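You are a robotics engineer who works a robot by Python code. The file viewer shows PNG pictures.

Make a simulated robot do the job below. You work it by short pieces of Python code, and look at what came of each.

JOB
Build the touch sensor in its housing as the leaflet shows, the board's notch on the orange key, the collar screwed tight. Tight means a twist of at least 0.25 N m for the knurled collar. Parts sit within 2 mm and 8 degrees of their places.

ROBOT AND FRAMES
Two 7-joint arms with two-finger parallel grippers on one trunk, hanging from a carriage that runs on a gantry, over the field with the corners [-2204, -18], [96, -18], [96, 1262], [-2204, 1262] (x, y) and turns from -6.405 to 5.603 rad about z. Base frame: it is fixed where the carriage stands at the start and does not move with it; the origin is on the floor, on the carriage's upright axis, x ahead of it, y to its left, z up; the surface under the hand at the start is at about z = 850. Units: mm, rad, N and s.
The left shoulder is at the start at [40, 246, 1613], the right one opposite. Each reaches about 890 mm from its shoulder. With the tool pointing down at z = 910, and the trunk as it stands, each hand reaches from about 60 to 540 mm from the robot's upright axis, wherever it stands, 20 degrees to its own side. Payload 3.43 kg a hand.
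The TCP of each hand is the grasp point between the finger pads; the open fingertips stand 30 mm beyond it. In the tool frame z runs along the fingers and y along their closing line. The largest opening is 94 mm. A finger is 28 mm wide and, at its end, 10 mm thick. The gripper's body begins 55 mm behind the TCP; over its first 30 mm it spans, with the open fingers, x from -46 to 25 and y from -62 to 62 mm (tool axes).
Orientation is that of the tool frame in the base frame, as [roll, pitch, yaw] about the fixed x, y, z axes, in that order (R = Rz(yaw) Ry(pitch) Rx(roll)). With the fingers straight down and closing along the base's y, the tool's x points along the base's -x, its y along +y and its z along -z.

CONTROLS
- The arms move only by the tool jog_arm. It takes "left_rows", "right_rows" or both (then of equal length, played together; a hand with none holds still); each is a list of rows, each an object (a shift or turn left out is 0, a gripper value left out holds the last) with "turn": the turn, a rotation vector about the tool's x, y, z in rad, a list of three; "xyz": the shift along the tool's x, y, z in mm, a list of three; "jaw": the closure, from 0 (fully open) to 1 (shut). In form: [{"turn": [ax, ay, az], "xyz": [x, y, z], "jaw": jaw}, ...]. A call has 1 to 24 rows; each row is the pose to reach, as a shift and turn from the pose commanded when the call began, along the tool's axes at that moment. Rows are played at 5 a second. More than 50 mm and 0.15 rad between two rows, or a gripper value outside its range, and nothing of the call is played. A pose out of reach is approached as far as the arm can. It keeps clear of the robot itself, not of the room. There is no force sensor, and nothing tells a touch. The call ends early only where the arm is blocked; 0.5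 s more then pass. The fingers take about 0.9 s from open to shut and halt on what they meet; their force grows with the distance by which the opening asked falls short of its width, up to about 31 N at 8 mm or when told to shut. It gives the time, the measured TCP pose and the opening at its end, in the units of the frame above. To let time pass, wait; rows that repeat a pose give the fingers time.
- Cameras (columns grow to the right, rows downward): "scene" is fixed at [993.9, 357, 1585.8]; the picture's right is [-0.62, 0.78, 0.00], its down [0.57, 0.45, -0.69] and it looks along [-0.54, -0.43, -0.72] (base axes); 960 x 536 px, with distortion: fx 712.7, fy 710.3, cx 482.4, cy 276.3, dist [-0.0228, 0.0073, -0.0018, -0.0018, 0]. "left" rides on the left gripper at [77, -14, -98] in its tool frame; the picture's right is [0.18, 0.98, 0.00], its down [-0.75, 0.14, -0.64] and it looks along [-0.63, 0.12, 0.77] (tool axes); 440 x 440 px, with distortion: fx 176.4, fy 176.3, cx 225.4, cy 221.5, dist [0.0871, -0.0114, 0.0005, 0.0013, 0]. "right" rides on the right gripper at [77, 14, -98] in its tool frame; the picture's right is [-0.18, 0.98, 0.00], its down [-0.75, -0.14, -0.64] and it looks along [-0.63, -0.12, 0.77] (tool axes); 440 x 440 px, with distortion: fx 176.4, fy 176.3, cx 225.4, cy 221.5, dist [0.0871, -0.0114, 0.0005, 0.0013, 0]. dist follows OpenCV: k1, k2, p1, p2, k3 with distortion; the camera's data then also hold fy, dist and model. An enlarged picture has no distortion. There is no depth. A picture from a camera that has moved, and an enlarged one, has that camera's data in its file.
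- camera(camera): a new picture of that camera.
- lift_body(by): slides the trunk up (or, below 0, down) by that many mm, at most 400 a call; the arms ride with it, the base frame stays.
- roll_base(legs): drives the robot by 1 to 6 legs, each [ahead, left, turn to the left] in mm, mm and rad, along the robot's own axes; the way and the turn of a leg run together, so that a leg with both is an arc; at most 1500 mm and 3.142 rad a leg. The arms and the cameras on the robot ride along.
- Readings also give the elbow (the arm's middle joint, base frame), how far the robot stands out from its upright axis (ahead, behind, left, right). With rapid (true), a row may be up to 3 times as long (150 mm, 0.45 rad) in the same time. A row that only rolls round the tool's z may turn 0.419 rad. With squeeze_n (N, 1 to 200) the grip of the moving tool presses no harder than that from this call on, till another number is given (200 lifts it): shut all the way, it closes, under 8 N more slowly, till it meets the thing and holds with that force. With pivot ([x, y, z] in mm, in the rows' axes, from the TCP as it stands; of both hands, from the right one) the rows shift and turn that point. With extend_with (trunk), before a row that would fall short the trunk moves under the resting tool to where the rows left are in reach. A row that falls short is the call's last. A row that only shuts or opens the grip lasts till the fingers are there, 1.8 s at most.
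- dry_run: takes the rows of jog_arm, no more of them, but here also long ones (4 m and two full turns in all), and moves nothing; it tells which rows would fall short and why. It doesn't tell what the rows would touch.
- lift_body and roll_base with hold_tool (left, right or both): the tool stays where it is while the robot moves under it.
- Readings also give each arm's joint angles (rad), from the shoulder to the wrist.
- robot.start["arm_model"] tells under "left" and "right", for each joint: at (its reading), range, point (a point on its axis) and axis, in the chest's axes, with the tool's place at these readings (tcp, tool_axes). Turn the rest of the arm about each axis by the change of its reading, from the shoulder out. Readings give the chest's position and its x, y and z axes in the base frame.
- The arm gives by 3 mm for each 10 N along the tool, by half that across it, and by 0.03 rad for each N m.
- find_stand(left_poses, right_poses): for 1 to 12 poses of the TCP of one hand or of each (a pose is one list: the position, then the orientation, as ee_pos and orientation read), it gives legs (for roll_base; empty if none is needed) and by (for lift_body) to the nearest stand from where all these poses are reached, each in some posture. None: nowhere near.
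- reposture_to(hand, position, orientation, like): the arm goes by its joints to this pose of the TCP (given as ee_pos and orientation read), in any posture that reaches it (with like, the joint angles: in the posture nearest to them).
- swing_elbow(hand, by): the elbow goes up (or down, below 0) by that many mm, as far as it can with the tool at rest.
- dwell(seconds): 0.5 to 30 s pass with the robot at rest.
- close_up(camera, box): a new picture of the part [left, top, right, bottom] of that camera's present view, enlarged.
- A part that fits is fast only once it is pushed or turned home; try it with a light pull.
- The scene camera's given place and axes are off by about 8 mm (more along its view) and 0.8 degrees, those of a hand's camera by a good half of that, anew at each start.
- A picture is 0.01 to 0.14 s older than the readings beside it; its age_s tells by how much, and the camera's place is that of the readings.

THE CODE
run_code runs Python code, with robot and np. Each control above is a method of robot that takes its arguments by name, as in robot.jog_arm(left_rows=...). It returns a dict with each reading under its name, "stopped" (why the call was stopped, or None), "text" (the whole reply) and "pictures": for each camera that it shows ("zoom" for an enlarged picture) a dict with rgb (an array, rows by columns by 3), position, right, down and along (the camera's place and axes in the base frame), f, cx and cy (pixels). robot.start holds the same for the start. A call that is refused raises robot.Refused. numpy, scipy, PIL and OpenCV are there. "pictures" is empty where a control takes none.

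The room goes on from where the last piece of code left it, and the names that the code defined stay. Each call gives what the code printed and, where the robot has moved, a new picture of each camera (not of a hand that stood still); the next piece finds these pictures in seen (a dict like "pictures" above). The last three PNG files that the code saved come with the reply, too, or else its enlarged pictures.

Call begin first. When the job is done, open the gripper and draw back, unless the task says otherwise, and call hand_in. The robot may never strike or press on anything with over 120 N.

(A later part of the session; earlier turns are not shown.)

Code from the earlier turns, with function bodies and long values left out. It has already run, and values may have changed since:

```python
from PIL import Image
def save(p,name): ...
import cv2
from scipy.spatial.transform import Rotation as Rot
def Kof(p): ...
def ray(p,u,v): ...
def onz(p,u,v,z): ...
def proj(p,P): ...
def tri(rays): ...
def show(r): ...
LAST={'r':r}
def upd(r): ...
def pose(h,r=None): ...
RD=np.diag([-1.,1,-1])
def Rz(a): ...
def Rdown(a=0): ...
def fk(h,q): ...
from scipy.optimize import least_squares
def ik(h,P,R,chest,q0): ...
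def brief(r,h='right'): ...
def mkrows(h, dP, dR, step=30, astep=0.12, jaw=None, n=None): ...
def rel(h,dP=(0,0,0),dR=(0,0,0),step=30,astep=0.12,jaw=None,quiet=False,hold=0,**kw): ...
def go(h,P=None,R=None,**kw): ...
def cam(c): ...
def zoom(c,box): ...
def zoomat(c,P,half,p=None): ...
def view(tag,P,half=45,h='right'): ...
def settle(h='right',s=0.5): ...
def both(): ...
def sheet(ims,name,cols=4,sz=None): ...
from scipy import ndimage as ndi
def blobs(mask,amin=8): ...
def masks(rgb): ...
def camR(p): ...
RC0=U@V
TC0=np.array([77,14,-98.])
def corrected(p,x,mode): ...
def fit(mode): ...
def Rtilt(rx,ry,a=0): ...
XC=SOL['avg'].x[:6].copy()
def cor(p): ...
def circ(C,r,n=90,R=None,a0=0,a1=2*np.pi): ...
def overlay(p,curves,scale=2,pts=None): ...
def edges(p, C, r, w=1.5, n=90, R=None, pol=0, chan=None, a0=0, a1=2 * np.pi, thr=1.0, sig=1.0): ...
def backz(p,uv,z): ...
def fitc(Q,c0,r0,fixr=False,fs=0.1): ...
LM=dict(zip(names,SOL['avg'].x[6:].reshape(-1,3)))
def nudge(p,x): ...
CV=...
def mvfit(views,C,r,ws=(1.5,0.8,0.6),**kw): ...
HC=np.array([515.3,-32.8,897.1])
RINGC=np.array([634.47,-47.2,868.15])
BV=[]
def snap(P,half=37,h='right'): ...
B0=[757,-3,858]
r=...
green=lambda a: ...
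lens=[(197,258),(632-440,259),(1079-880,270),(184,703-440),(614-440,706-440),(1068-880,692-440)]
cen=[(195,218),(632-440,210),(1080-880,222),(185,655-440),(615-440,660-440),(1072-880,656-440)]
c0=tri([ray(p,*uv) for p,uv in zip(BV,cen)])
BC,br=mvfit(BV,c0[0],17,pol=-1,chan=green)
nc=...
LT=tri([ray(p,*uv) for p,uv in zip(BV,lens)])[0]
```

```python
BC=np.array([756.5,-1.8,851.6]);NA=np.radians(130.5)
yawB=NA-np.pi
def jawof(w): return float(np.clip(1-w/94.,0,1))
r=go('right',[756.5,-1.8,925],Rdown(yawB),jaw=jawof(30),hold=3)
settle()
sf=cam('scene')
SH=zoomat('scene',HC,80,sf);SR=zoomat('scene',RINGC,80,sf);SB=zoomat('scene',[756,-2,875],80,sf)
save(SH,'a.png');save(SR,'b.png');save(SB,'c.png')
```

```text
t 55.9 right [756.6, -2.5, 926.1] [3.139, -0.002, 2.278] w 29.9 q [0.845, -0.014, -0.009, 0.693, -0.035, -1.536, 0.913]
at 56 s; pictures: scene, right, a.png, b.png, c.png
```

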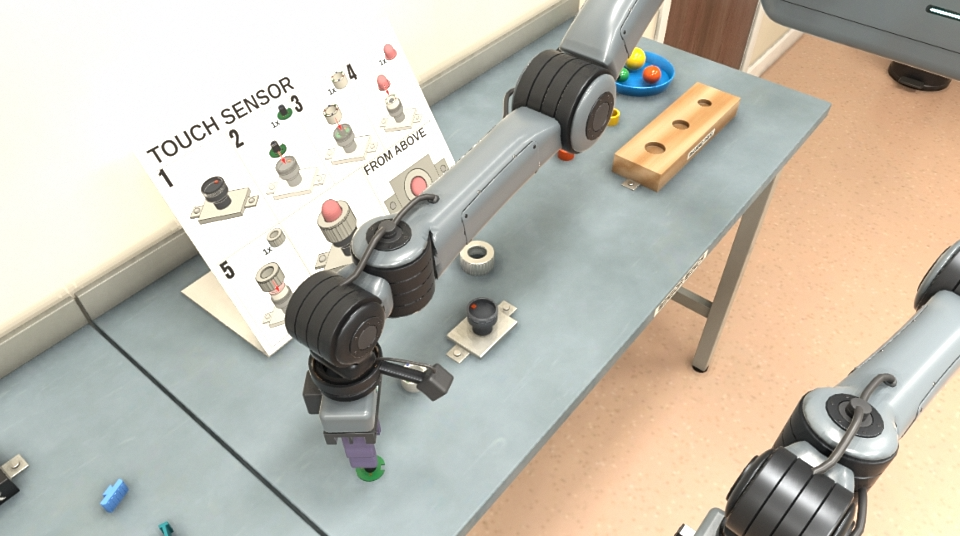

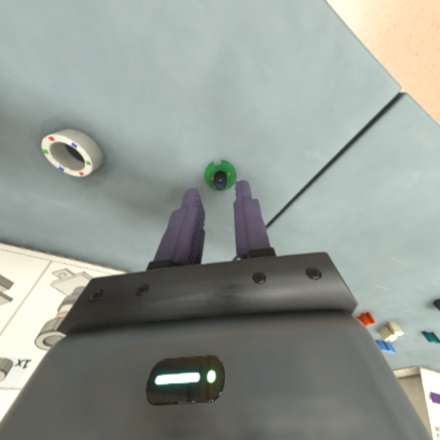

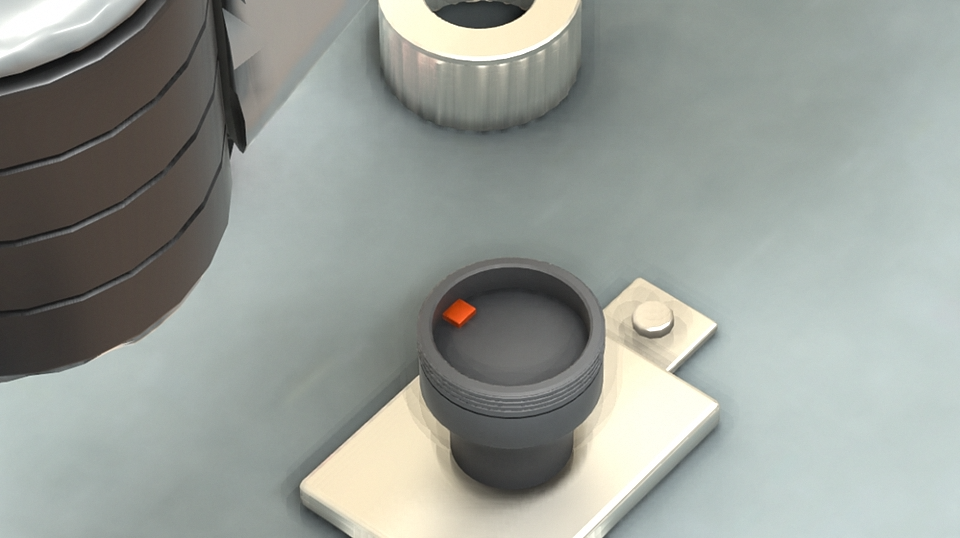

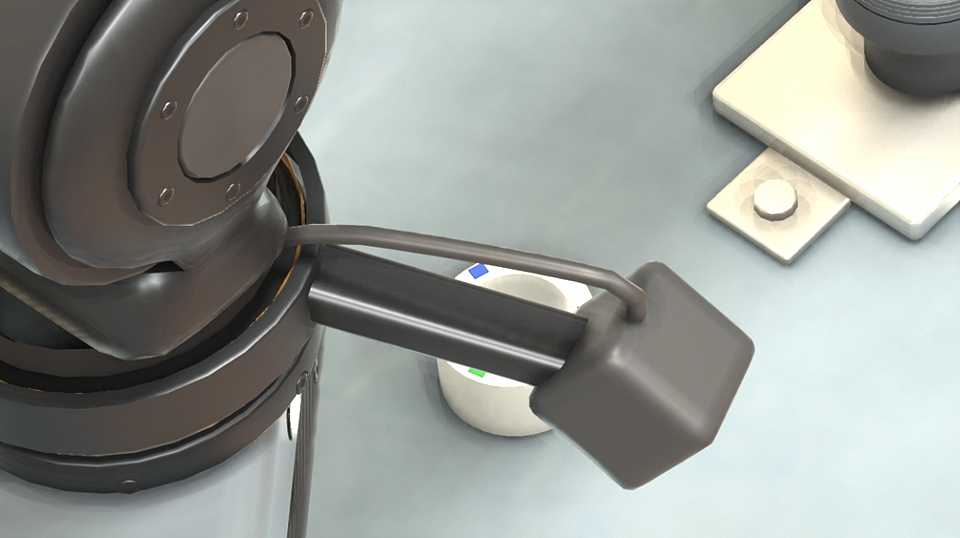

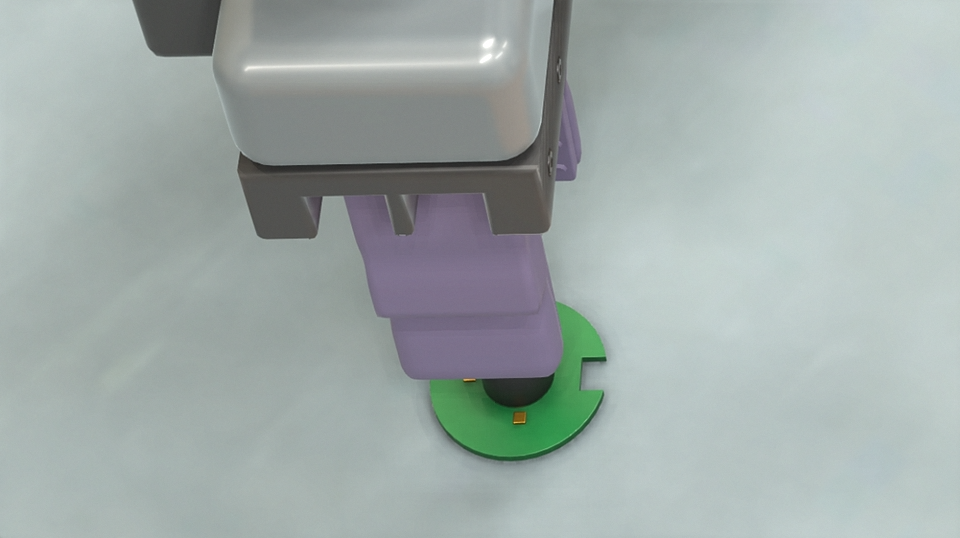

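```python
def cpts(C,ang,r): return np.array(C)+r*np.array([np.cos(ang),np.sin(ang),0])
# point correspondences for the scene camera
SOBS=[(SH,LM['key'],blobs(masks(SH['rgb'])['o'])[0][:2]),(SH,HC,(511.5,321)),(SR,LM['b-'],blobs(masks(SR['rgb'])['b'],30)[0][:2])]
def scor(p,x=None): return nudge(p,XS if x is None else x)
def sfit(circles,x0):
    def f(x):
        res=[]
        for p,P,uv in SOBS: res+=list((proj(nudge(p,x),P)[0]-uv)/2)
        for p,C,r_,e in circles:
            res+=list((np.linalg.norm(backz(nudge(p,x),e,C[2])[:,:2]-C[:2],axis=1)-r_)/0.3/np.sqrt(len(e)/4))
        return np.r_[res,x[:3]/8,x[3:]/0.014]
    return least_squares(f,x0,loss='soft_l1')
SOBS.append((SB,cpts(BC,NA,12.2),(582,375)))
s=sfit([],np.zeros(6));XS=s.x;print(XS,s.fun)
cs=[(SH,HC,17.5,edges(scor(SH),HC,17.5,1,pol=1)),(SB,BC,17,edges(scor(SB),BC,17,1,pol=-1,chan=green,a0=-0.9,a1=1.9))]
s=sfit(cs,XS);XS=s.x;print(XS,s.fun[:8])
a=overlay(scor(SH),[circ(HC,17.5),circ(HC-[0,0,8],17.5),circ(HC-[0,0,7],17.5),circ(HC,21)],2)
Image.fromarray(a[400:1050,700:1400]).save('a.png')
def fingers(P,R,w,tip=30):
    out=[]
    for sg in(1,-1):
        c=np.array([[14,sg*w/2,0],[14,sg*w/2,tip],[-14,sg*w/2,tip],[-14,sg*(w/2+10),tip],[14,sg*(w/2+10),tip],[14,sg*w/2,tip]])
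        L=np.concatenate([np.linspace(c[i],c[i+1],15) for i in range(5)]);out.append(P+L@R.T)
    return out
P,R=pose('right');w=LAST['r']['right_width']
Image.fromarray(overlay(scor(SB),fingers(P,R,w)+[circ(BC,17)],1)).save('b.png')
p=snap(P+R@[0,0,30],45)
Image.fromarray(overlay(p,fingers(P,R,w)+[circ(BC,17)],2)).save('c.png')
```

```text
[ 2.213  4.168  5.899 -0.008  0.01   0.014] [ 0.37  -1.344 -0.05   1.688 -0.921 -0.317  0.399  0.22   0.277  0.521
  0.737 -0.605  0.683  1.014]
[ 2.131  2.083  6.82  -0.006  0.01   0.014] [ 0.097 -0.83  -0.282  2.264 -1.246  0.276  0.214  1.171]
at 57 s; pictures: scene, a.png, b.png, c.png
```

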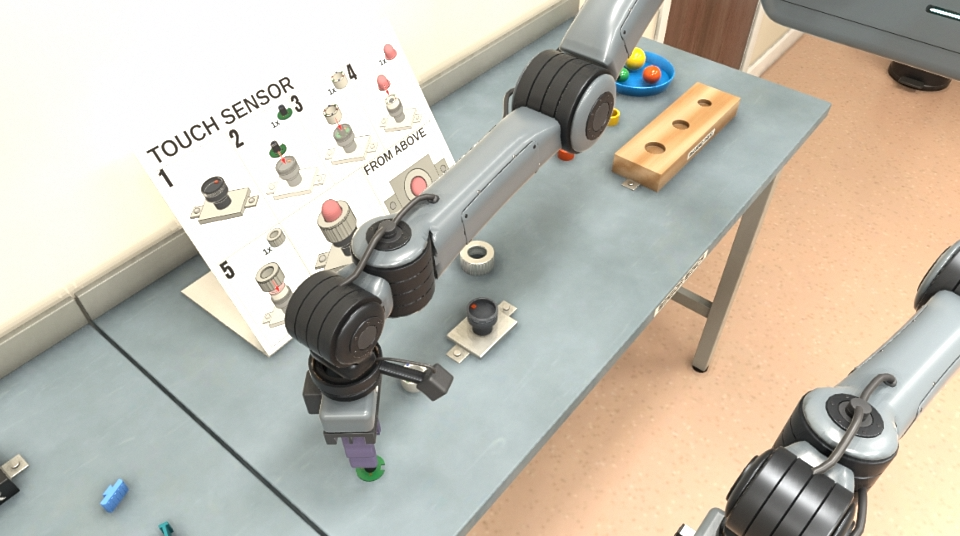

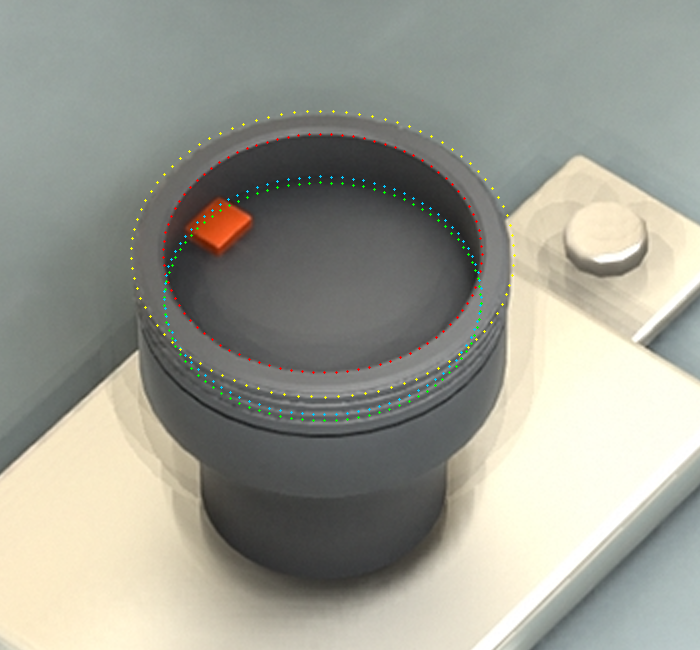

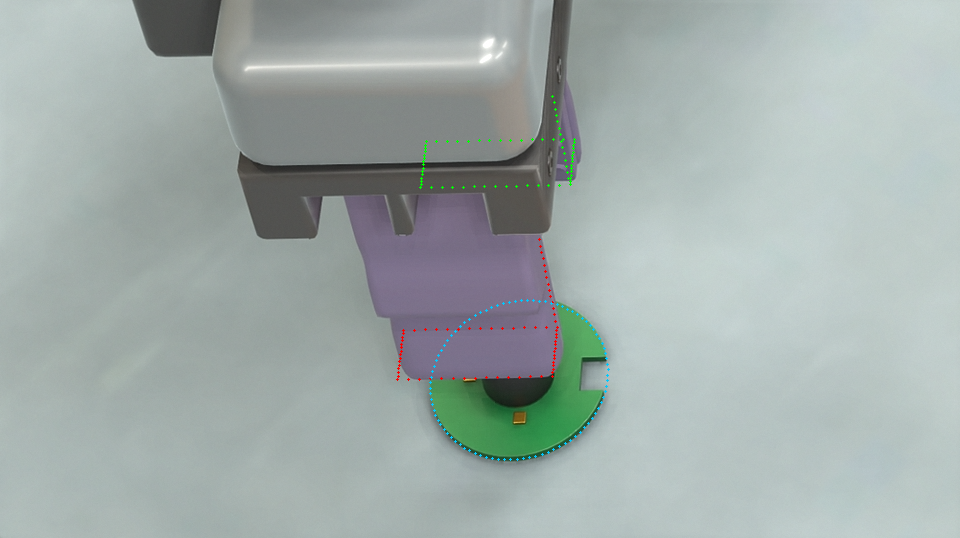

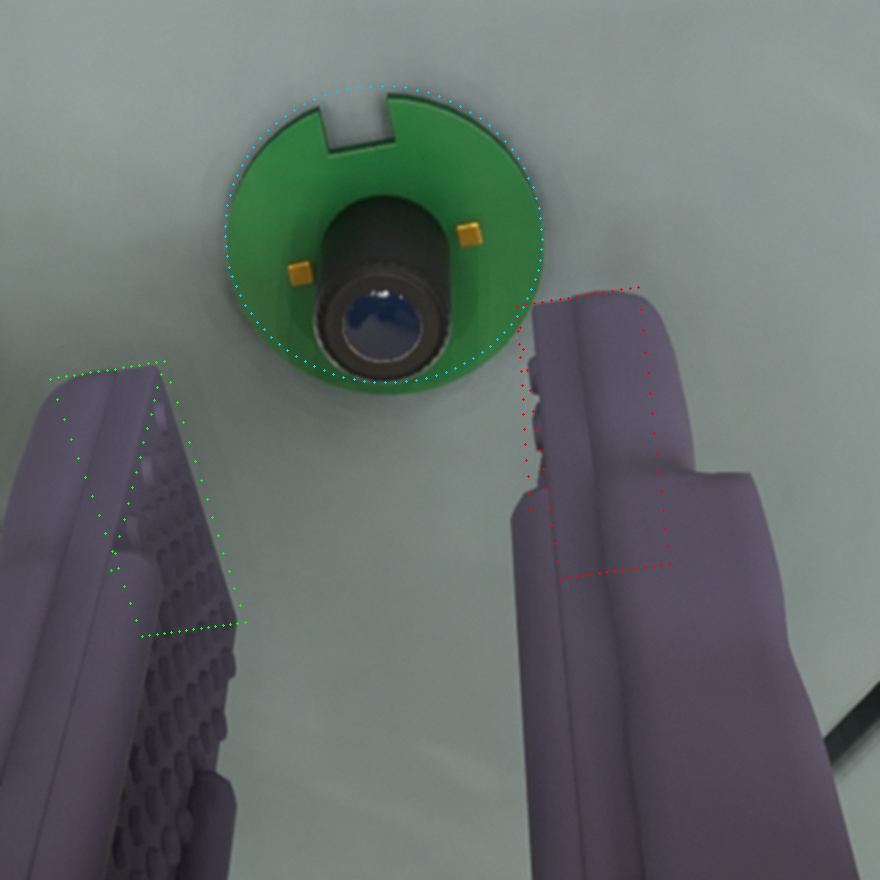

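```python
TCc=TC0+RC0@XC[:3];RCc=RC0@Rot.from_rotvec(XC[3:6]).as_matrix()
def toolcam(p):
    # camera in a frame F: tool frame flipped so that z is up (F = tool * RD), origin at TCP
    R=RD@RCc;q=dict(p);q.update(position=RD@TCc,right=R[:,0],down=R[:,1],along=R[:,2]);return q
def avgpose(p):
    # tool pose averaged from reading and camera data
    Rc=camR(p);R=Rc@RCc.T;return np.array(p['position'])-R@TCc,R
def fit1(p,C,r,ws=(2,1,0.6),freez=True,**kw):
    # single view, radius known -> centre (and height)
    C=np.array(C,float)
    for w in ws:
        e=edges(p,C,r,w,**kw)
        f=lambda x:np.r_[np.linalg.norm(backz(p,e,x[2])[:,:2]-x[:2],axis=1)-r,(x[2]-C[2])*(0.01 if freez else 100)]
        s=least_squares(f,C,loss='cauchy',f_scale=0.1);C=s.x
    return C,np.median(np.abs(s.fun)),len(e)
r=go('right',[756.5,-1.8,905],Rdown(yawB),step=12);settle()
r=go('right',[756.5,-1.8,890.5],Rdown(yawB),step=6)
P,R=pose('right');p=snap(P+R@[0,0,35],37);P,R=avgpose(p);print(P,Rot.from_matrix(R@Rdown(yawB).T).as_rotvec())
t=toolcam(p);C=fit1(t,[0,0,-39],17.1,pol=-1,chan=green);print(C)
Image.fromarray(overlay(t,[circ(C[0],17.1)],2)).save('a.png')
save(zoomat('scene',[756,-2,865],80),'b.png')
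```

```text
t 57.8 right [756.0, 0.5, 902.5] [-3.136, -0.002, 2.278] w 29.9 q [0.88, -0.016, -0.019, 0.567, -0.026, -1.452, 0.913] 
t 59.3 right [755.3, -2.2, 888.4] [3.138, -0.002, 2.279] w 29.9 q [0.897, -0.014, -0.01, 0.499, -0.026, -1.393, 0.906] 
[756.236  -2.017 889.458] [ 0.005 -0.003  0.001]
(array([ -1.555,   1.128, -35.454]), np.float64(0.08112510463880085), 56)
at 60 s; pictures: scene, right, a.png, b.png
```

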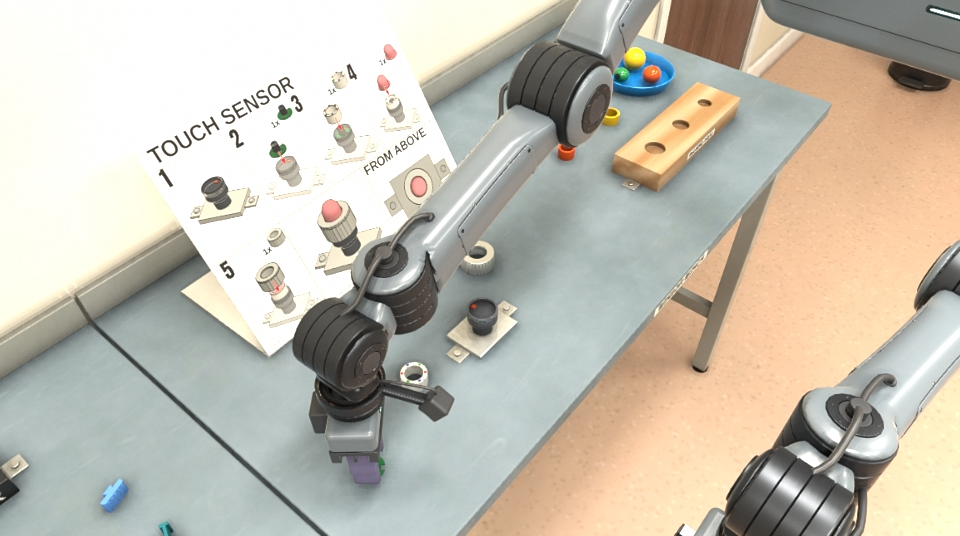

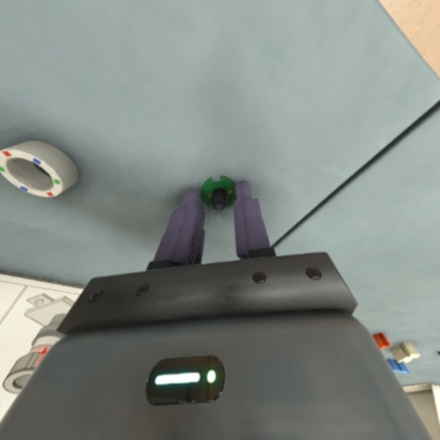

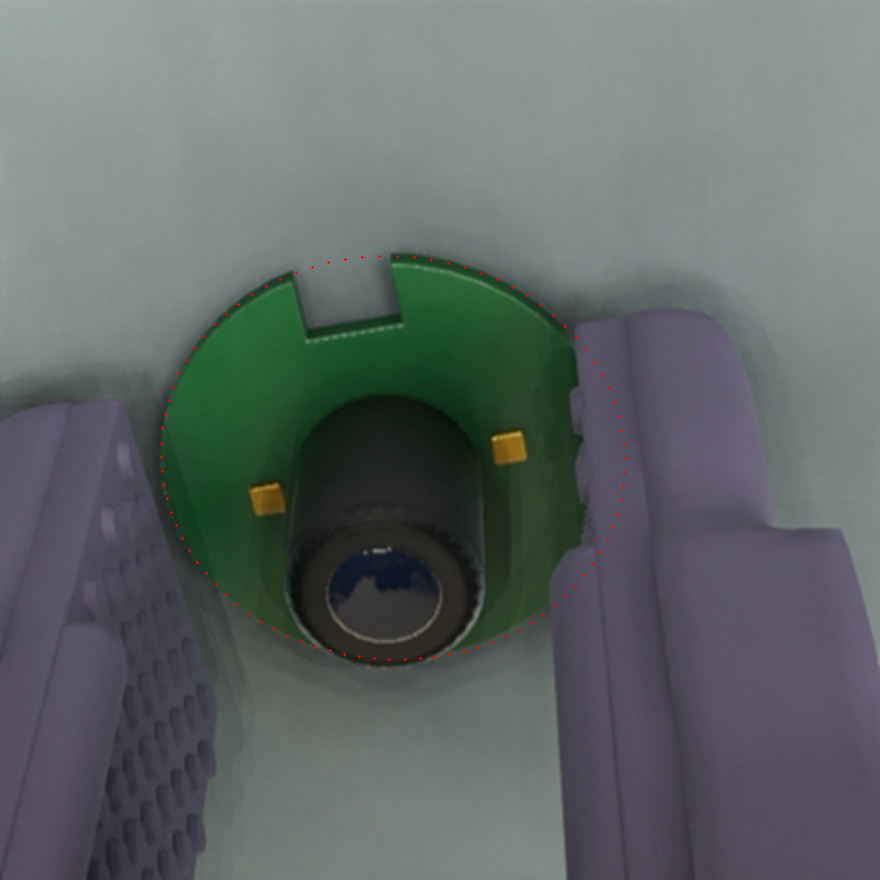

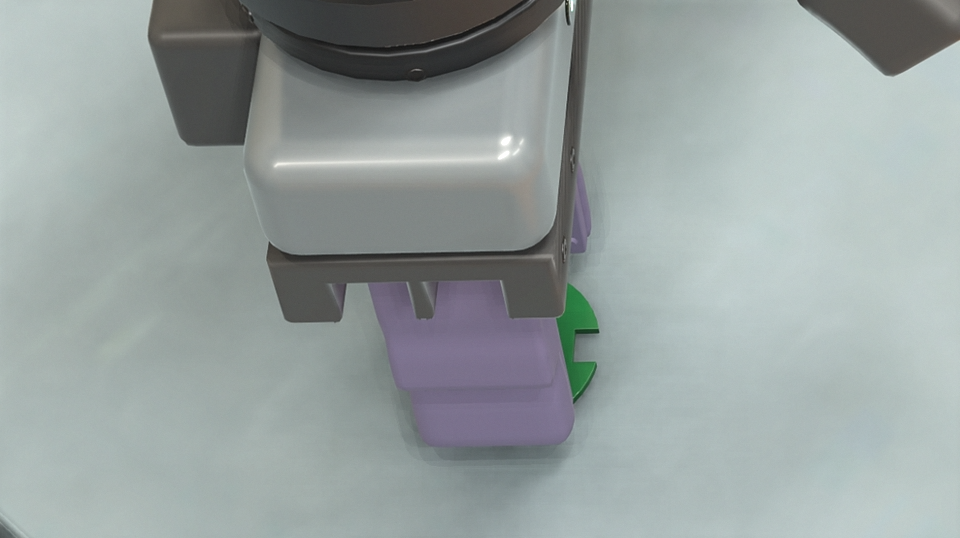

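```python
def Fax(): return pose('right')[1]@RD
def grip(jaw,sq=None,n=1,h='right'):
    kw={} if sq is None else {'squeeze_n':sq}
    r=upd(robot.jog_arm(**{h+'_rows':[{'jaw':float(jaw)}]*n},**kw));brief(r,h);return r
rel('right',Fax()@[0,0.8,1.0])
grip(1,18,3);settle()
P,R=pose('right');p0=snap(P+R@[0,0,35],37);print(avgpose(p0)[0],LAST['r']['right_width'])
rel('right',[0,0,25],step=8)
P,R=pose('right');p=snap(P+R@[0,0,35],37);print(avgpose(p)[0],LAST['r']['right_width'])
sheet([p0,p],'a.png',2,(800,800))
```

```text
t 60.1 right [756.5, -3.5, 890.9] [3.135, -0.002, 2.278] w 29.9 q [0.894, -0.014, -0.01, 0.506, -0.026, -1.398, 0.906] 
t 61.9 right [757.2, -1.5, 890.0] [3.135, -0.002, 2.278] w 13.0 q [0.895, -0.014, -0.012, 0.503, -0.024, -1.396, 0.906] 
[756.622  -1.487 890.529] 13.0
t 64.1 right [754.9, -1.8, 915.9] [3.135, -0.002, 2.278] w 13.0 q [0.853, -0.014, -0.009, 0.651, -0.026, -1.503, 0.904] 
[755.659  -1.949 916.403] 13.0
at 65 s; pictures: scene, right, a.png
```

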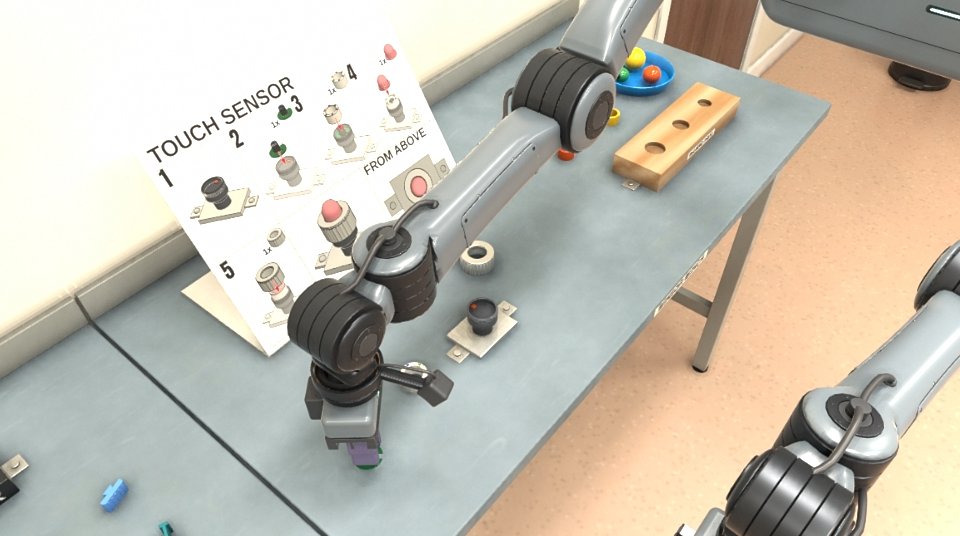

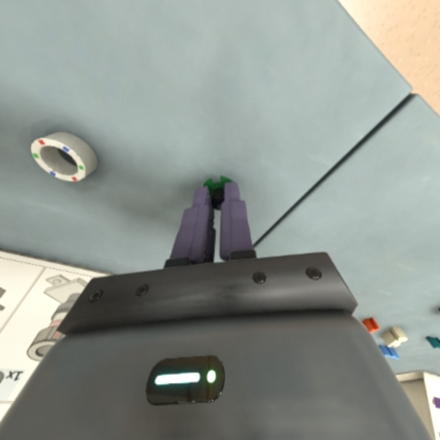

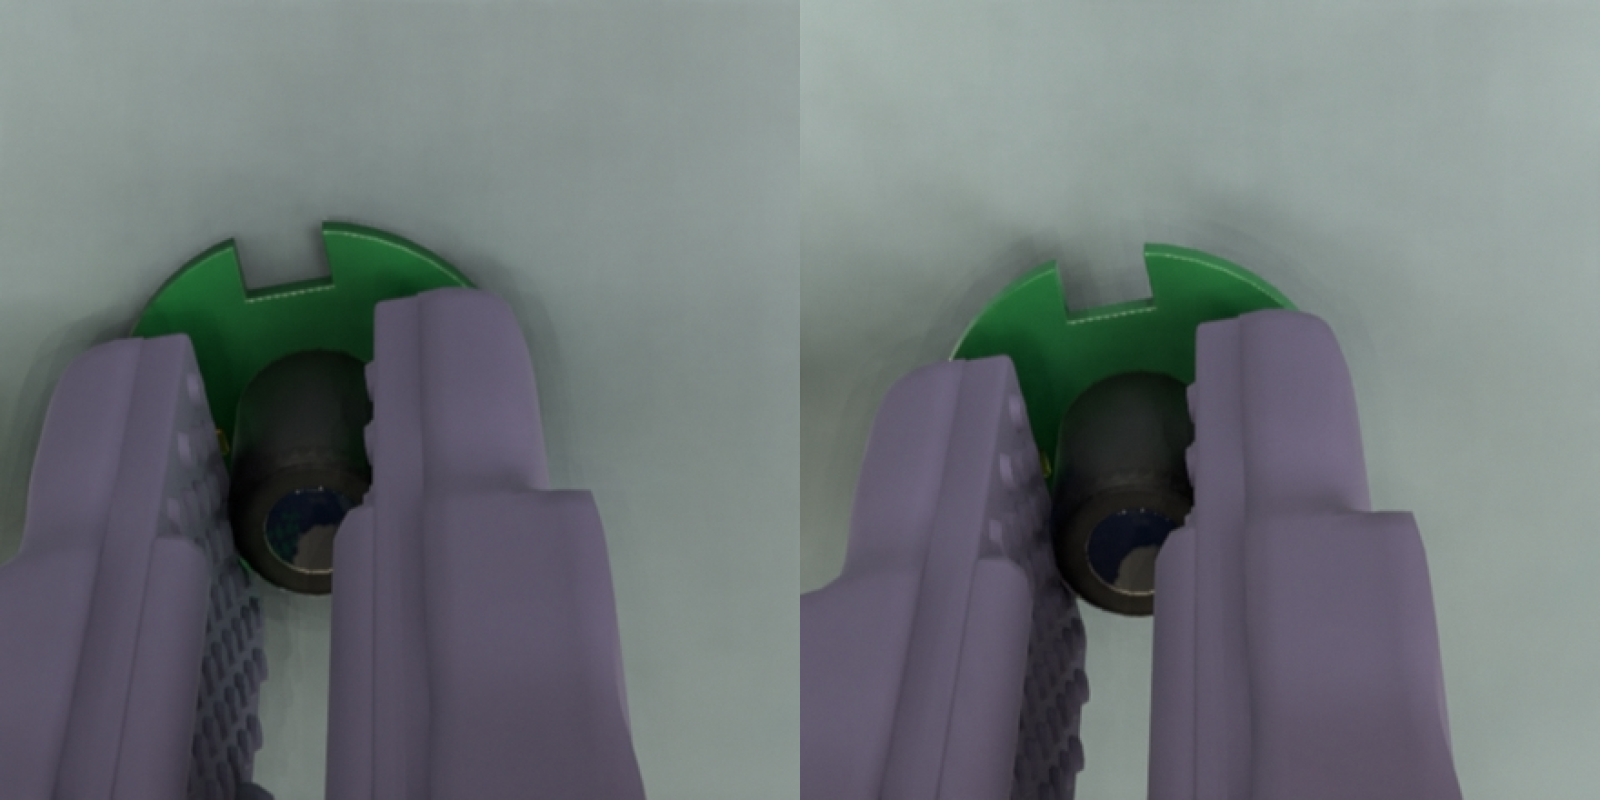

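```python
def boardintool(p,z=-38.7):
    t=toolcam(p)
    e=edges(t,[0,0,z-1.6],17,2,n=60,pol=-1,chan=green,a0=np.pi-1.0,a1=np.pi+0.95)
    c=fitc(backz(t,e,z-1.6),[0,0],17,fixr=True);return t,c
t,c=boardintool(p);print(c)
Q=backz(t,np.array([(1056-800,262),(1145-800,243)])*440/800,-40.3)[:,:2];Q2=backz(t,np.array([(1068-800,323),(1154-800,308)])*440/800,-38.7)[:,:2];print(Q,Q2,Q.mean(0),Q2.mean(0))
PB=p
Image.fromarray(overlay(t,[circ([c[0][0],c[0][1],-40.3],17),circ([c[0][0],c[0][1],-38.7],17),circ([c[0][0],c[0][1],-38.7+16.3],6.9),circ([c[0][0],c[0][1],-38.7],6.9)],2)).save('a.png')
go('right',[700,-10,965],step=25)
r=upd(robot.lift_body(by=100,hold_tool='right'));brief(r);print(r['chest position'])
go('right',[600,-25,970],Rdown(0),step=25)
r=upd(robot.lift_body(by=50,hold_tool='right'));brief(r);print(r['chest position'])
r=go('right',[515.3,-32.8,965],Rdown(np.pi/2),step=25);print(r['text'])
```

```text
(array([ 0.577,  0.391, 17.   ]), np.float64(0.039632169664228556), np.float64(0.9791666666666666))
[[-15.701  -3.467]
 [-16.083   3.762]] [[-11.155  -3.414]
 [-11.278   3.594]] [-15.892   0.147] [-11.217   0.09 ]
t 65.7 right [700.7, -9.0, 965.1] [3.139, -0.002, 2.279] w 13.0 q [0.611, -0.01, 0.005, 1.199, -0.031, -1.806, 0.895] 
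t 67.7 right [700.3, -8.4, 963.8] [3.137, -0.002, 2.277] w 13.0 q [0.606, -0.007, -0.003, 0.941, -0.014, -1.543, 0.883] 
[81.0, 229.7, 1456.5]
t 69.7 right [601.4, -26.1, 971.9] [-3.139, 0.001, -3.139] w 13.0 q [0.281, -0.03, 0.148, 1.44, -0.459, -1.728, 0.316] 
t 71.2 right [601.4, -26.1, 971.6] [-3.139, 0.001, -3.14] w 13.0 q [0.281, 0.024, 0.091, 1.297, -0.464, -1.58, 0.368] 
[82.3, 230.2, 1504.9]
t 74.5 right [514.9, -30.9, 964.4] [3.135, 0.002, -1.57] w 13.0 q [0.138, -0.024, 0.291, 1.461, -1.229, -1.637, -0.632] 
time_s: 74.5
left_ee_pos: [682.1, 382.7, 1085.1]
left_orientation: [-3.14, 0.001, 3.141]
left_width: 93.6
left_joint angles: [0.557, -0.08, -0.182, 1.196, 0.148, -1.759, 0.051]
left_elbow: [325.4, 441.1, 1239.0]
right_ee_pos: [514.9, -30.9, 964.4]
right_orientation: [3.135, 0.002, -1.57]
right_width: 13.0
right_joint angles: [0.138, -0.024, 0.291, 1.461, -1.229, -1.637, -0.632]
right_elbow: [199.1, -16.1, 1175.5]
right joints allow a turn about the tool's z of: [5.76, -2.618]
trunk travel left (down, up): [-661.0, 120.0]
robot x, y, heading: [81.6, 235.6, 0.001]
stands out: [646.0, 94.0, 308.0, 380.0]
chest position: [81.5, 230.5, 1508.0]
chest axes: [[1.0, -0.0005, 0.0002], [0.0005, 1.0, 0.0], [-0.0002, 0.0, 1.0]]
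at 74 s; pictures: scene, right, left, a.png
```

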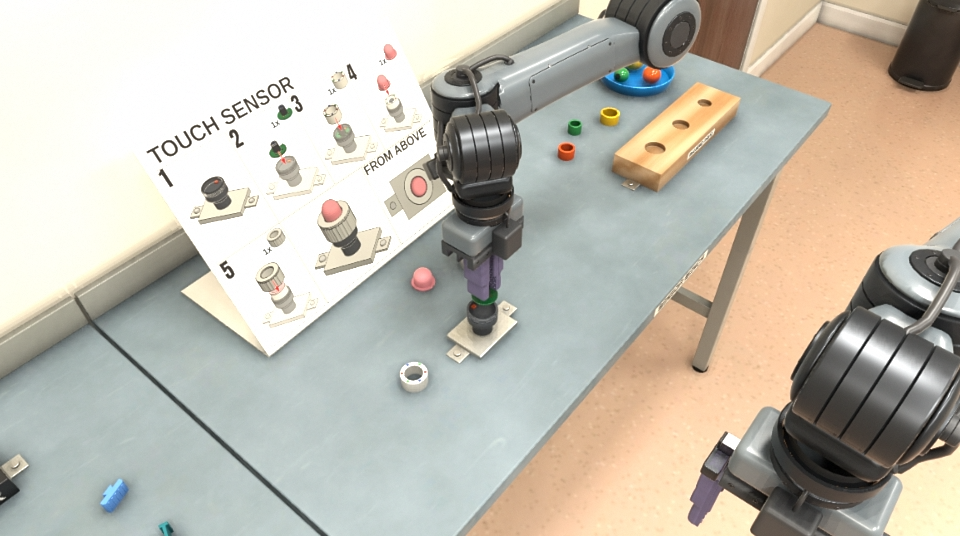

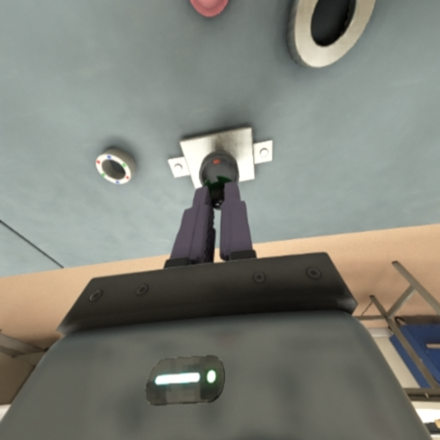

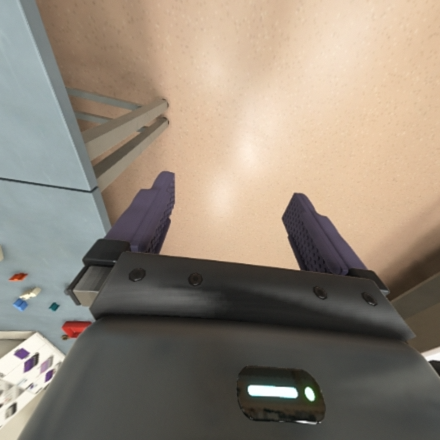

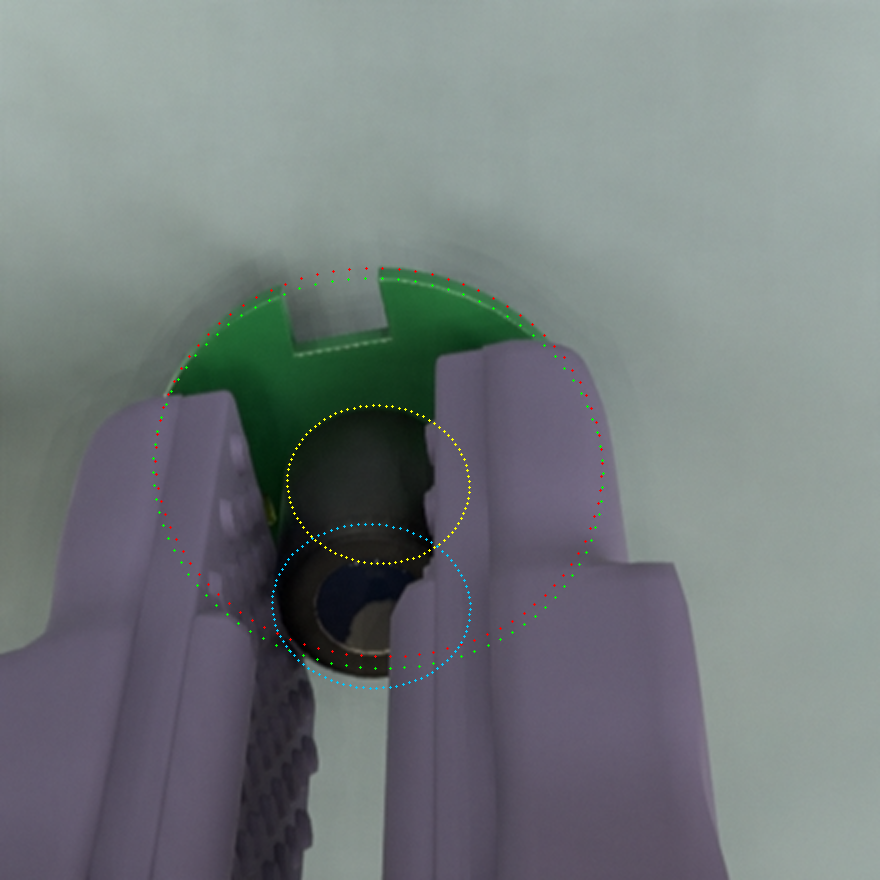

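```python
BT=np.array([0.58,0.39,-38.7]);yawH=np.radians(88.8)
tgt=HC-Rz(yawH)@[BT[0],BT[1],0]
r=go('right',[tgt[0],tgt[1],943],Rdown(yawH),step=8)
def FBOX(): return [182,142,256,216]
def hsnap(box=None):
    settle();p=zoom('right',box or FBOX());p['tool']=pose('right');return cor(p)
def bright(im,g=0.6): return (255*(im/255.)**g).astype(np.uint8)
def ssnap(P=None):
    return scor(zoomat('scene',HC+[0,0,10] if P is None else P,80,sf))
p=hsnap();P,R=avgpose(p);print(P,np.degrees(Rot.from_matrix(R@RD).as_rotvec()))
t=toolcam(p);F=R@RD;hc=F.T@(HC-P);print('expected',hc)
s_=ssnap();bc=P+F@BT
Image.fromarray(bright(overlay(t,[circ(hc,17.5),circ(BT,17),circ(hc,21)],2))).save('a.png')
Image.fromarray(overlay(s_,[circ(HC,17.5),circ(bc,17)],2)[200:900,600:1400]).save('b.png')
```

```text
t 75.6 right [516.3, -34.5, 942.1] [-3.141, -0.003, -1.593] w 13.0 q [0.124, 0.087, 0.152, 1.408, -1.14, -1.501, -0.572] 
[515.784 -34.114 943.236] [-0.15   0.071 88.711]
expected [  1.416   0.555 -46.132]
at 76 s; pictures: scene, right, a.png, b.png
```

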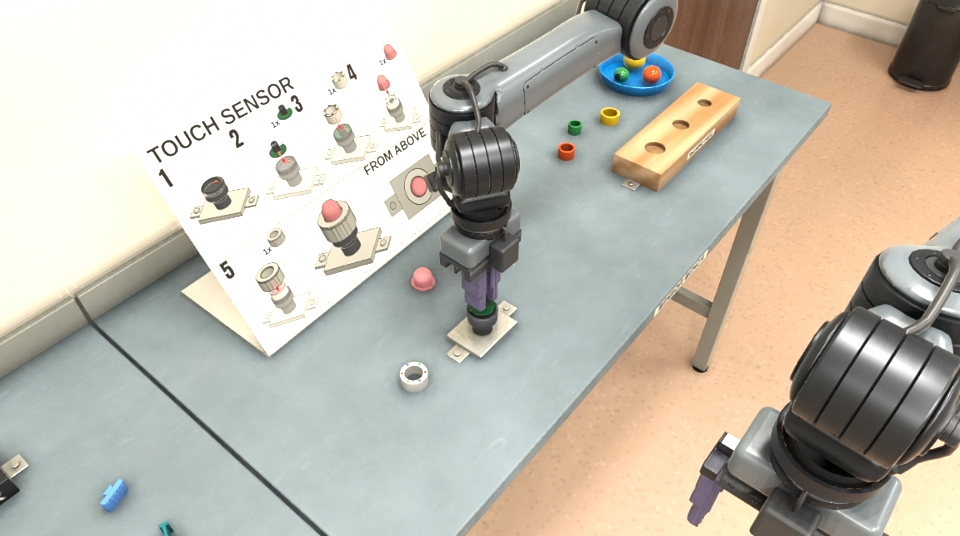

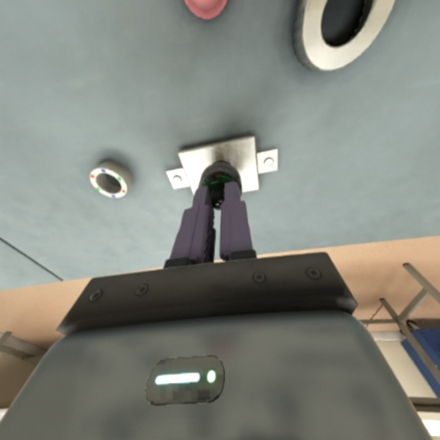

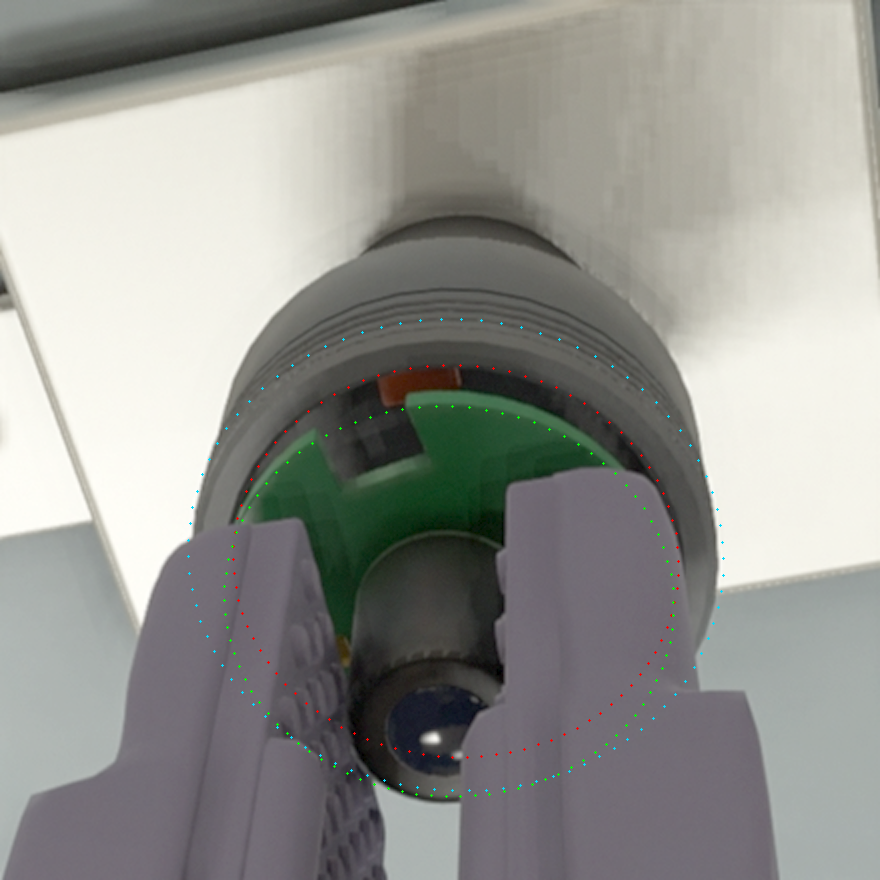

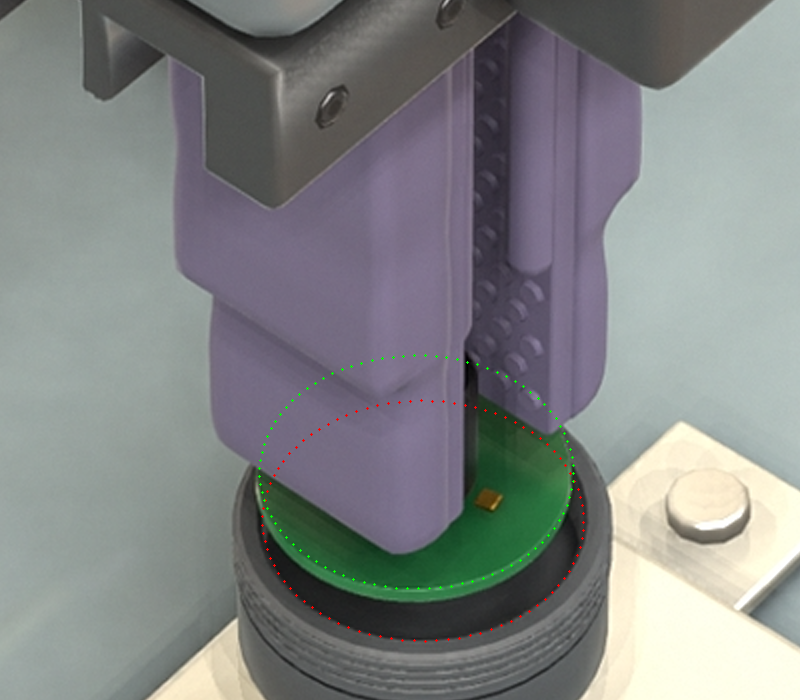

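```python
t,c=boardintool(p);print(c)
Q=backz(t,np.array([(316,428),(407,392)])/2,-40.3)[:,:2];Q2=backz(t,np.array([(346,485),(428,465)])/2,-38.7)[:,:2];print(Q,Q2,Q.mean(0),Q2.mean(0))
K=backz(t,np.array([(384,404),(461,389)])/2,hc[2]-5.6)[:,:2];print(K,K.mean(0))
e=edges(t,hc,17.5,0.8,n=60,pol=1,a0=np.pi-1.1,a1=np.pi+1.1);print(fitc(backz(t,e,hc[2]),hc,17.5,fixr=True))
tb=toolcam(PB)
# rectified top views of the board, before and now
def rect(p,C,half=22,n=660):
    g=np.linspace(-half,half,n);X,Y=np.meshgrid(g,g)
    uv=proj(p,np.c_[C[0]+Y.ravel(),C[1]+X.ravel(),np.full(n*n,C[2])]).reshape(n,n,2).astype(np.float32)
    return cv2.remap(p['rgb'],uv[...,0],uv[...,1],cv2.INTER_CUBIC)
sheet([bright(rect(tb,BT)),bright(rect(t,BT))],'a.png',2)
```

```text
(array([ 0.003,  0.501, 17.   ]), np.float64(0.06324963807217898), np.float64(0.8679245283018868))
[[-15.267  -6.251]
 [-16.87    0.777]] [[-11.279  -4.841]
 [-11.828   1.338]] [-16.068  -2.737] [-11.553  -1.752]
[[-10.986  -2.803]
 [-11.191   3.294]] [-11.089   0.245]
(array([ 1.318,  0.08 , 17.5  ]), np.float64(0.0833571174615848), np.float64(0.7))
at 76 s; pictures: a.png
```

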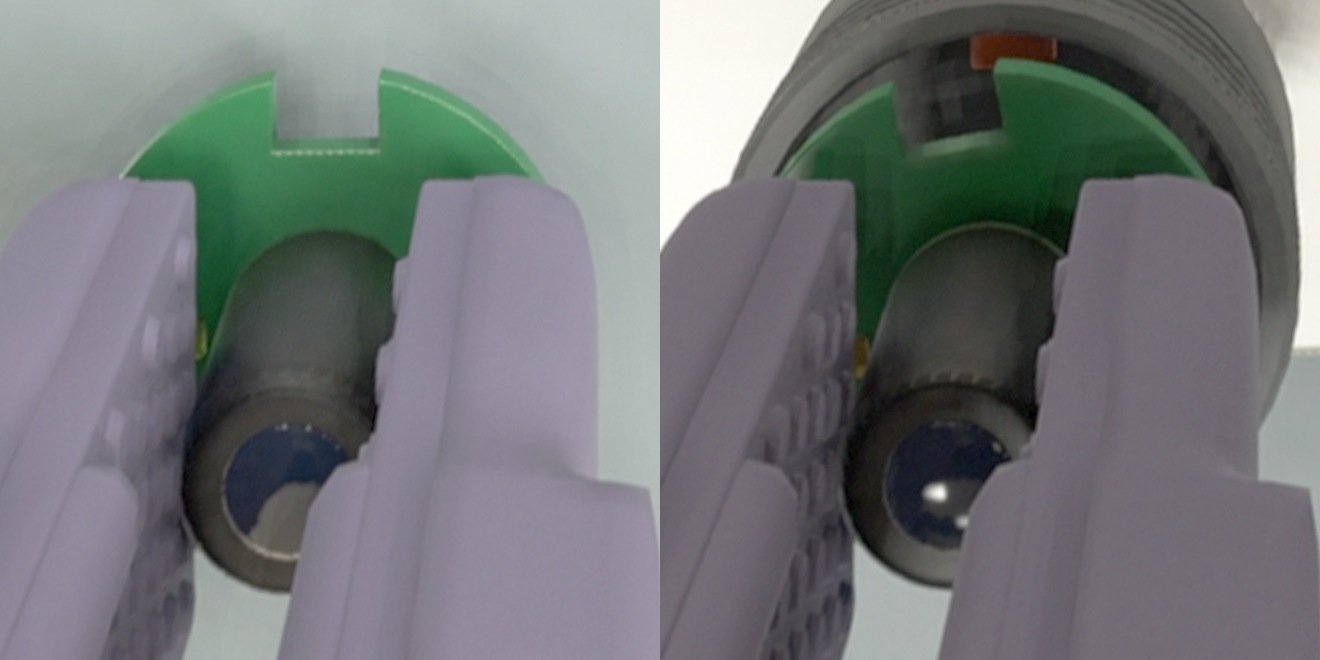

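```python
def notch(t,c,z=-38.7):
    g=cv2.GaussianBlur(green(t['rgb'].astype(np.float32)).astype(np.float32),(0,0),0.8);out=[]
    for rr in(14,15,16):
        a=np.radians(np.linspace(140,220,801));uv=proj(t,np.c_[c[0]+rr*np.cos(a),c[1]+rr*np.sin(a),np.full(len(a),z-0.5)])
        v=ndi.map_coordinates(g,[uv[:,1],uv[:,0]],order=1);m=v<0.5*np.percentile(v,75)
        l,n=ndi.label(m);k=np.argmax([(l==i).sum() for i in range(1,n+1)])+1;aa=np.degrees(a[l==k]);out.append(((aa[0]+aa[-1])/2,np.radians(aa[-1]-aa[0])*rr))
    return np.array(out)
tb,cb=boardintool(PB);print(cb,notch(tb,cb[0]).T)
t,c=boardintool(p);print(c,notch(t,c[0]).T)
for i in range(2):
    settle(s=2.5);p=hsnap();t,c=boardintool(p);print(LAST['r']['time_s'],c,notch(t,c[0]).T)
```

```text
(array([ 0.577,  0.391, 17.   ]), np.float64(0.039632169664228556), np.float64(0.9791666666666666)) [[181.    181.    181.1  ]
 [  7.037   7.016   7.093]]
(array([ 0.003,  0.501, 17.   ]), np.float64(0.06324963807217898), np.float64(0.8679245283018868)) [[192.4   192.25  191.9  ]
 [  6.988   6.99    6.814]]
79.1 (array([ 0.012,  0.491, 17.   ]), np.float64(0.06904521297870403), np.float64(0.8679245283018868)) [[192.35  192.1   191.8  ]
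 [  7.013   6.964   6.814]]
82.1 (array([-0.007,  0.464, 17.   ]), np.float64(0.06805266477646832), np.float64(0.8392857142857143)) [[192.2   192.1   191.75 ]
 [  6.988   6.964   6.842]]
at 82 s; pictures: scene, 165_zoom.png, 168_zoom.png
```

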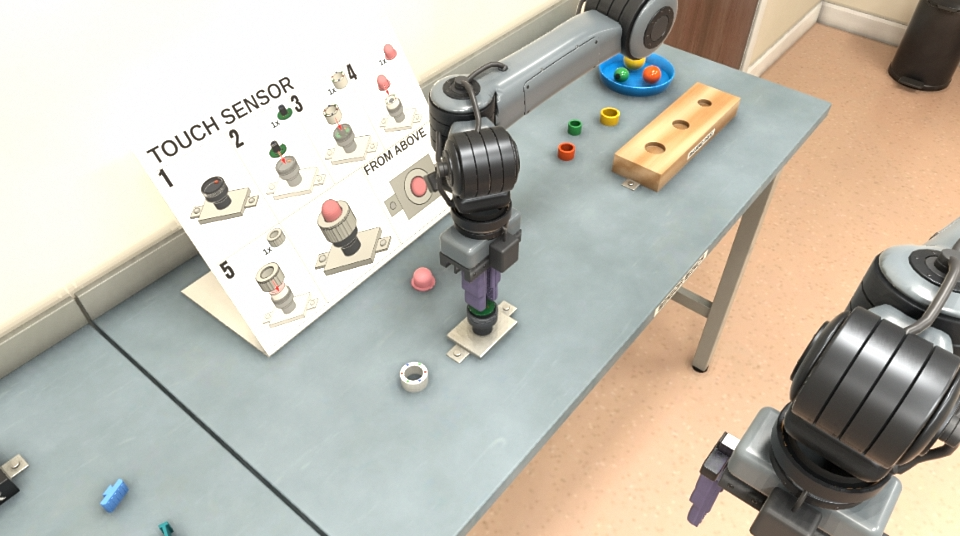

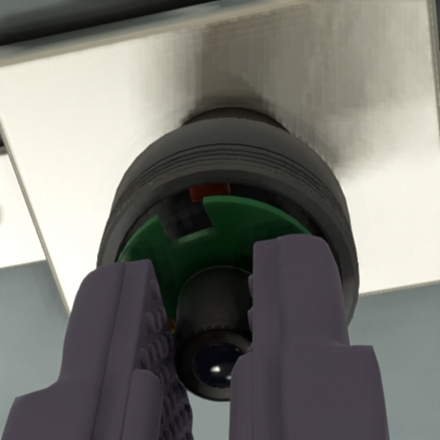

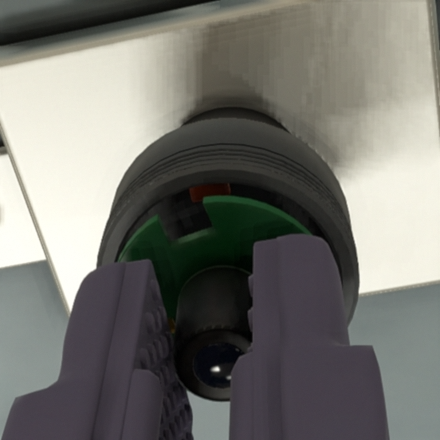

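```python
BT=np.array([0.0,0.48,-38.7]);yawH=np.radians(270-192.1)
P,R=avgpose(p);F=R@RD
y0=Rot.from_matrix(F).as_rotvec()[2]
d=F@[1.3,-0.2,0]
r=rel('right',[d[0],d[1],-2.5],[0,0,yawH-y0],astep=0.06)
# local scene correction on the rim
e=edges(scor(SH),HC,17.5,0.8,pol=1);cS=fitc(backz(scor(SH),e,HC[2]),HC,17.5);print('rim in scene',cS)
dS=np.r_[HC[:2]-cS[0][:2],0]
def ssnap(P=None):
    q=scor(zoomat('scene',HC+[0,0,10] if P is None else P,80,sf));q['position']=q['position']+dS;return q
def report():
    global p,t,s_
    p=hsnap();P,R=avgpose(p);F=R@RD;print('tcp',P,np.degrees(Rot.from_matrix(F).as_rotvec()))
    t,c=boardintool(p);hc=F.T@(HC-P);print('board',c,notch(t,c[0])[:,0],'rim expected',hc)
    e=edges(t,hc,17.5,0.8,n=60,pol=1,a0=np.pi-1.1,a1=np.pi+1.1)
    if len(e)>10: print('rim in hand',fitc(backz(t,e,hc[2]),hc,17.5,fixr=True))
    s_=ssnap();bc=P+F@BT
    e=edges(s_,bc-[0,0,1.6],17,1.5,n=60,pol=-1,chan=green,a0=-0.9,a1=2.2)
    if len(e)>10:
        cs=fitc(backz(s_,e,bc[2]-1.6),bc,17,fixr=True);dd=cs[0][:2]-HC[:2];print('board-rim in scene',dd,'lateral',dd@[-0.634,0.773],'along',dd@[0.773,0.634],cs[1:])
    Image.fromarray(np.hstack([bright(overlay(t,[circ(hc,17.5),circ(BT,17)],2))[150:850,100:800],bright(overlay(s_,[circ(HC,17.5),circ(bc,17)],2)[300:1000,650:1350])])).save('a.png')
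report()
```

```text
t 83.2 right [517.2, -33.5, 940.1] [-3.137, 0.005, -1.78] w 13.0 q [0.105, 0.08, 0.148, 1.421, -1.042, -1.492, -0.476] 
rim in scene (array([515.362, -32.818,  17.479]), np.float64(0.040041243894492595), np.float64(1.0))
tcp [516.088 -33.243 941.105] [-0.142 -0.494 78.068]
board (array([ 0.034,  0.321, 17.   ]), np.float64(0.054127568562195805), np.float64(0.8)) [191.75 191.4  191.45] rim expected [  0.062   1.162 -43.999]
rim in hand (array([ 0.237,  1.202, 17.5  ]), np.float64(0.1437208638446652), np.float64(0.8166666666666667))
board-rim in scene [2.845 1.462] lateral -0.6732666781598466 along 3.126145924223087 (np.float64(0.1694791824145323), np.float64(0.6))
at 84 s; pictures: scene, right, a.png
```

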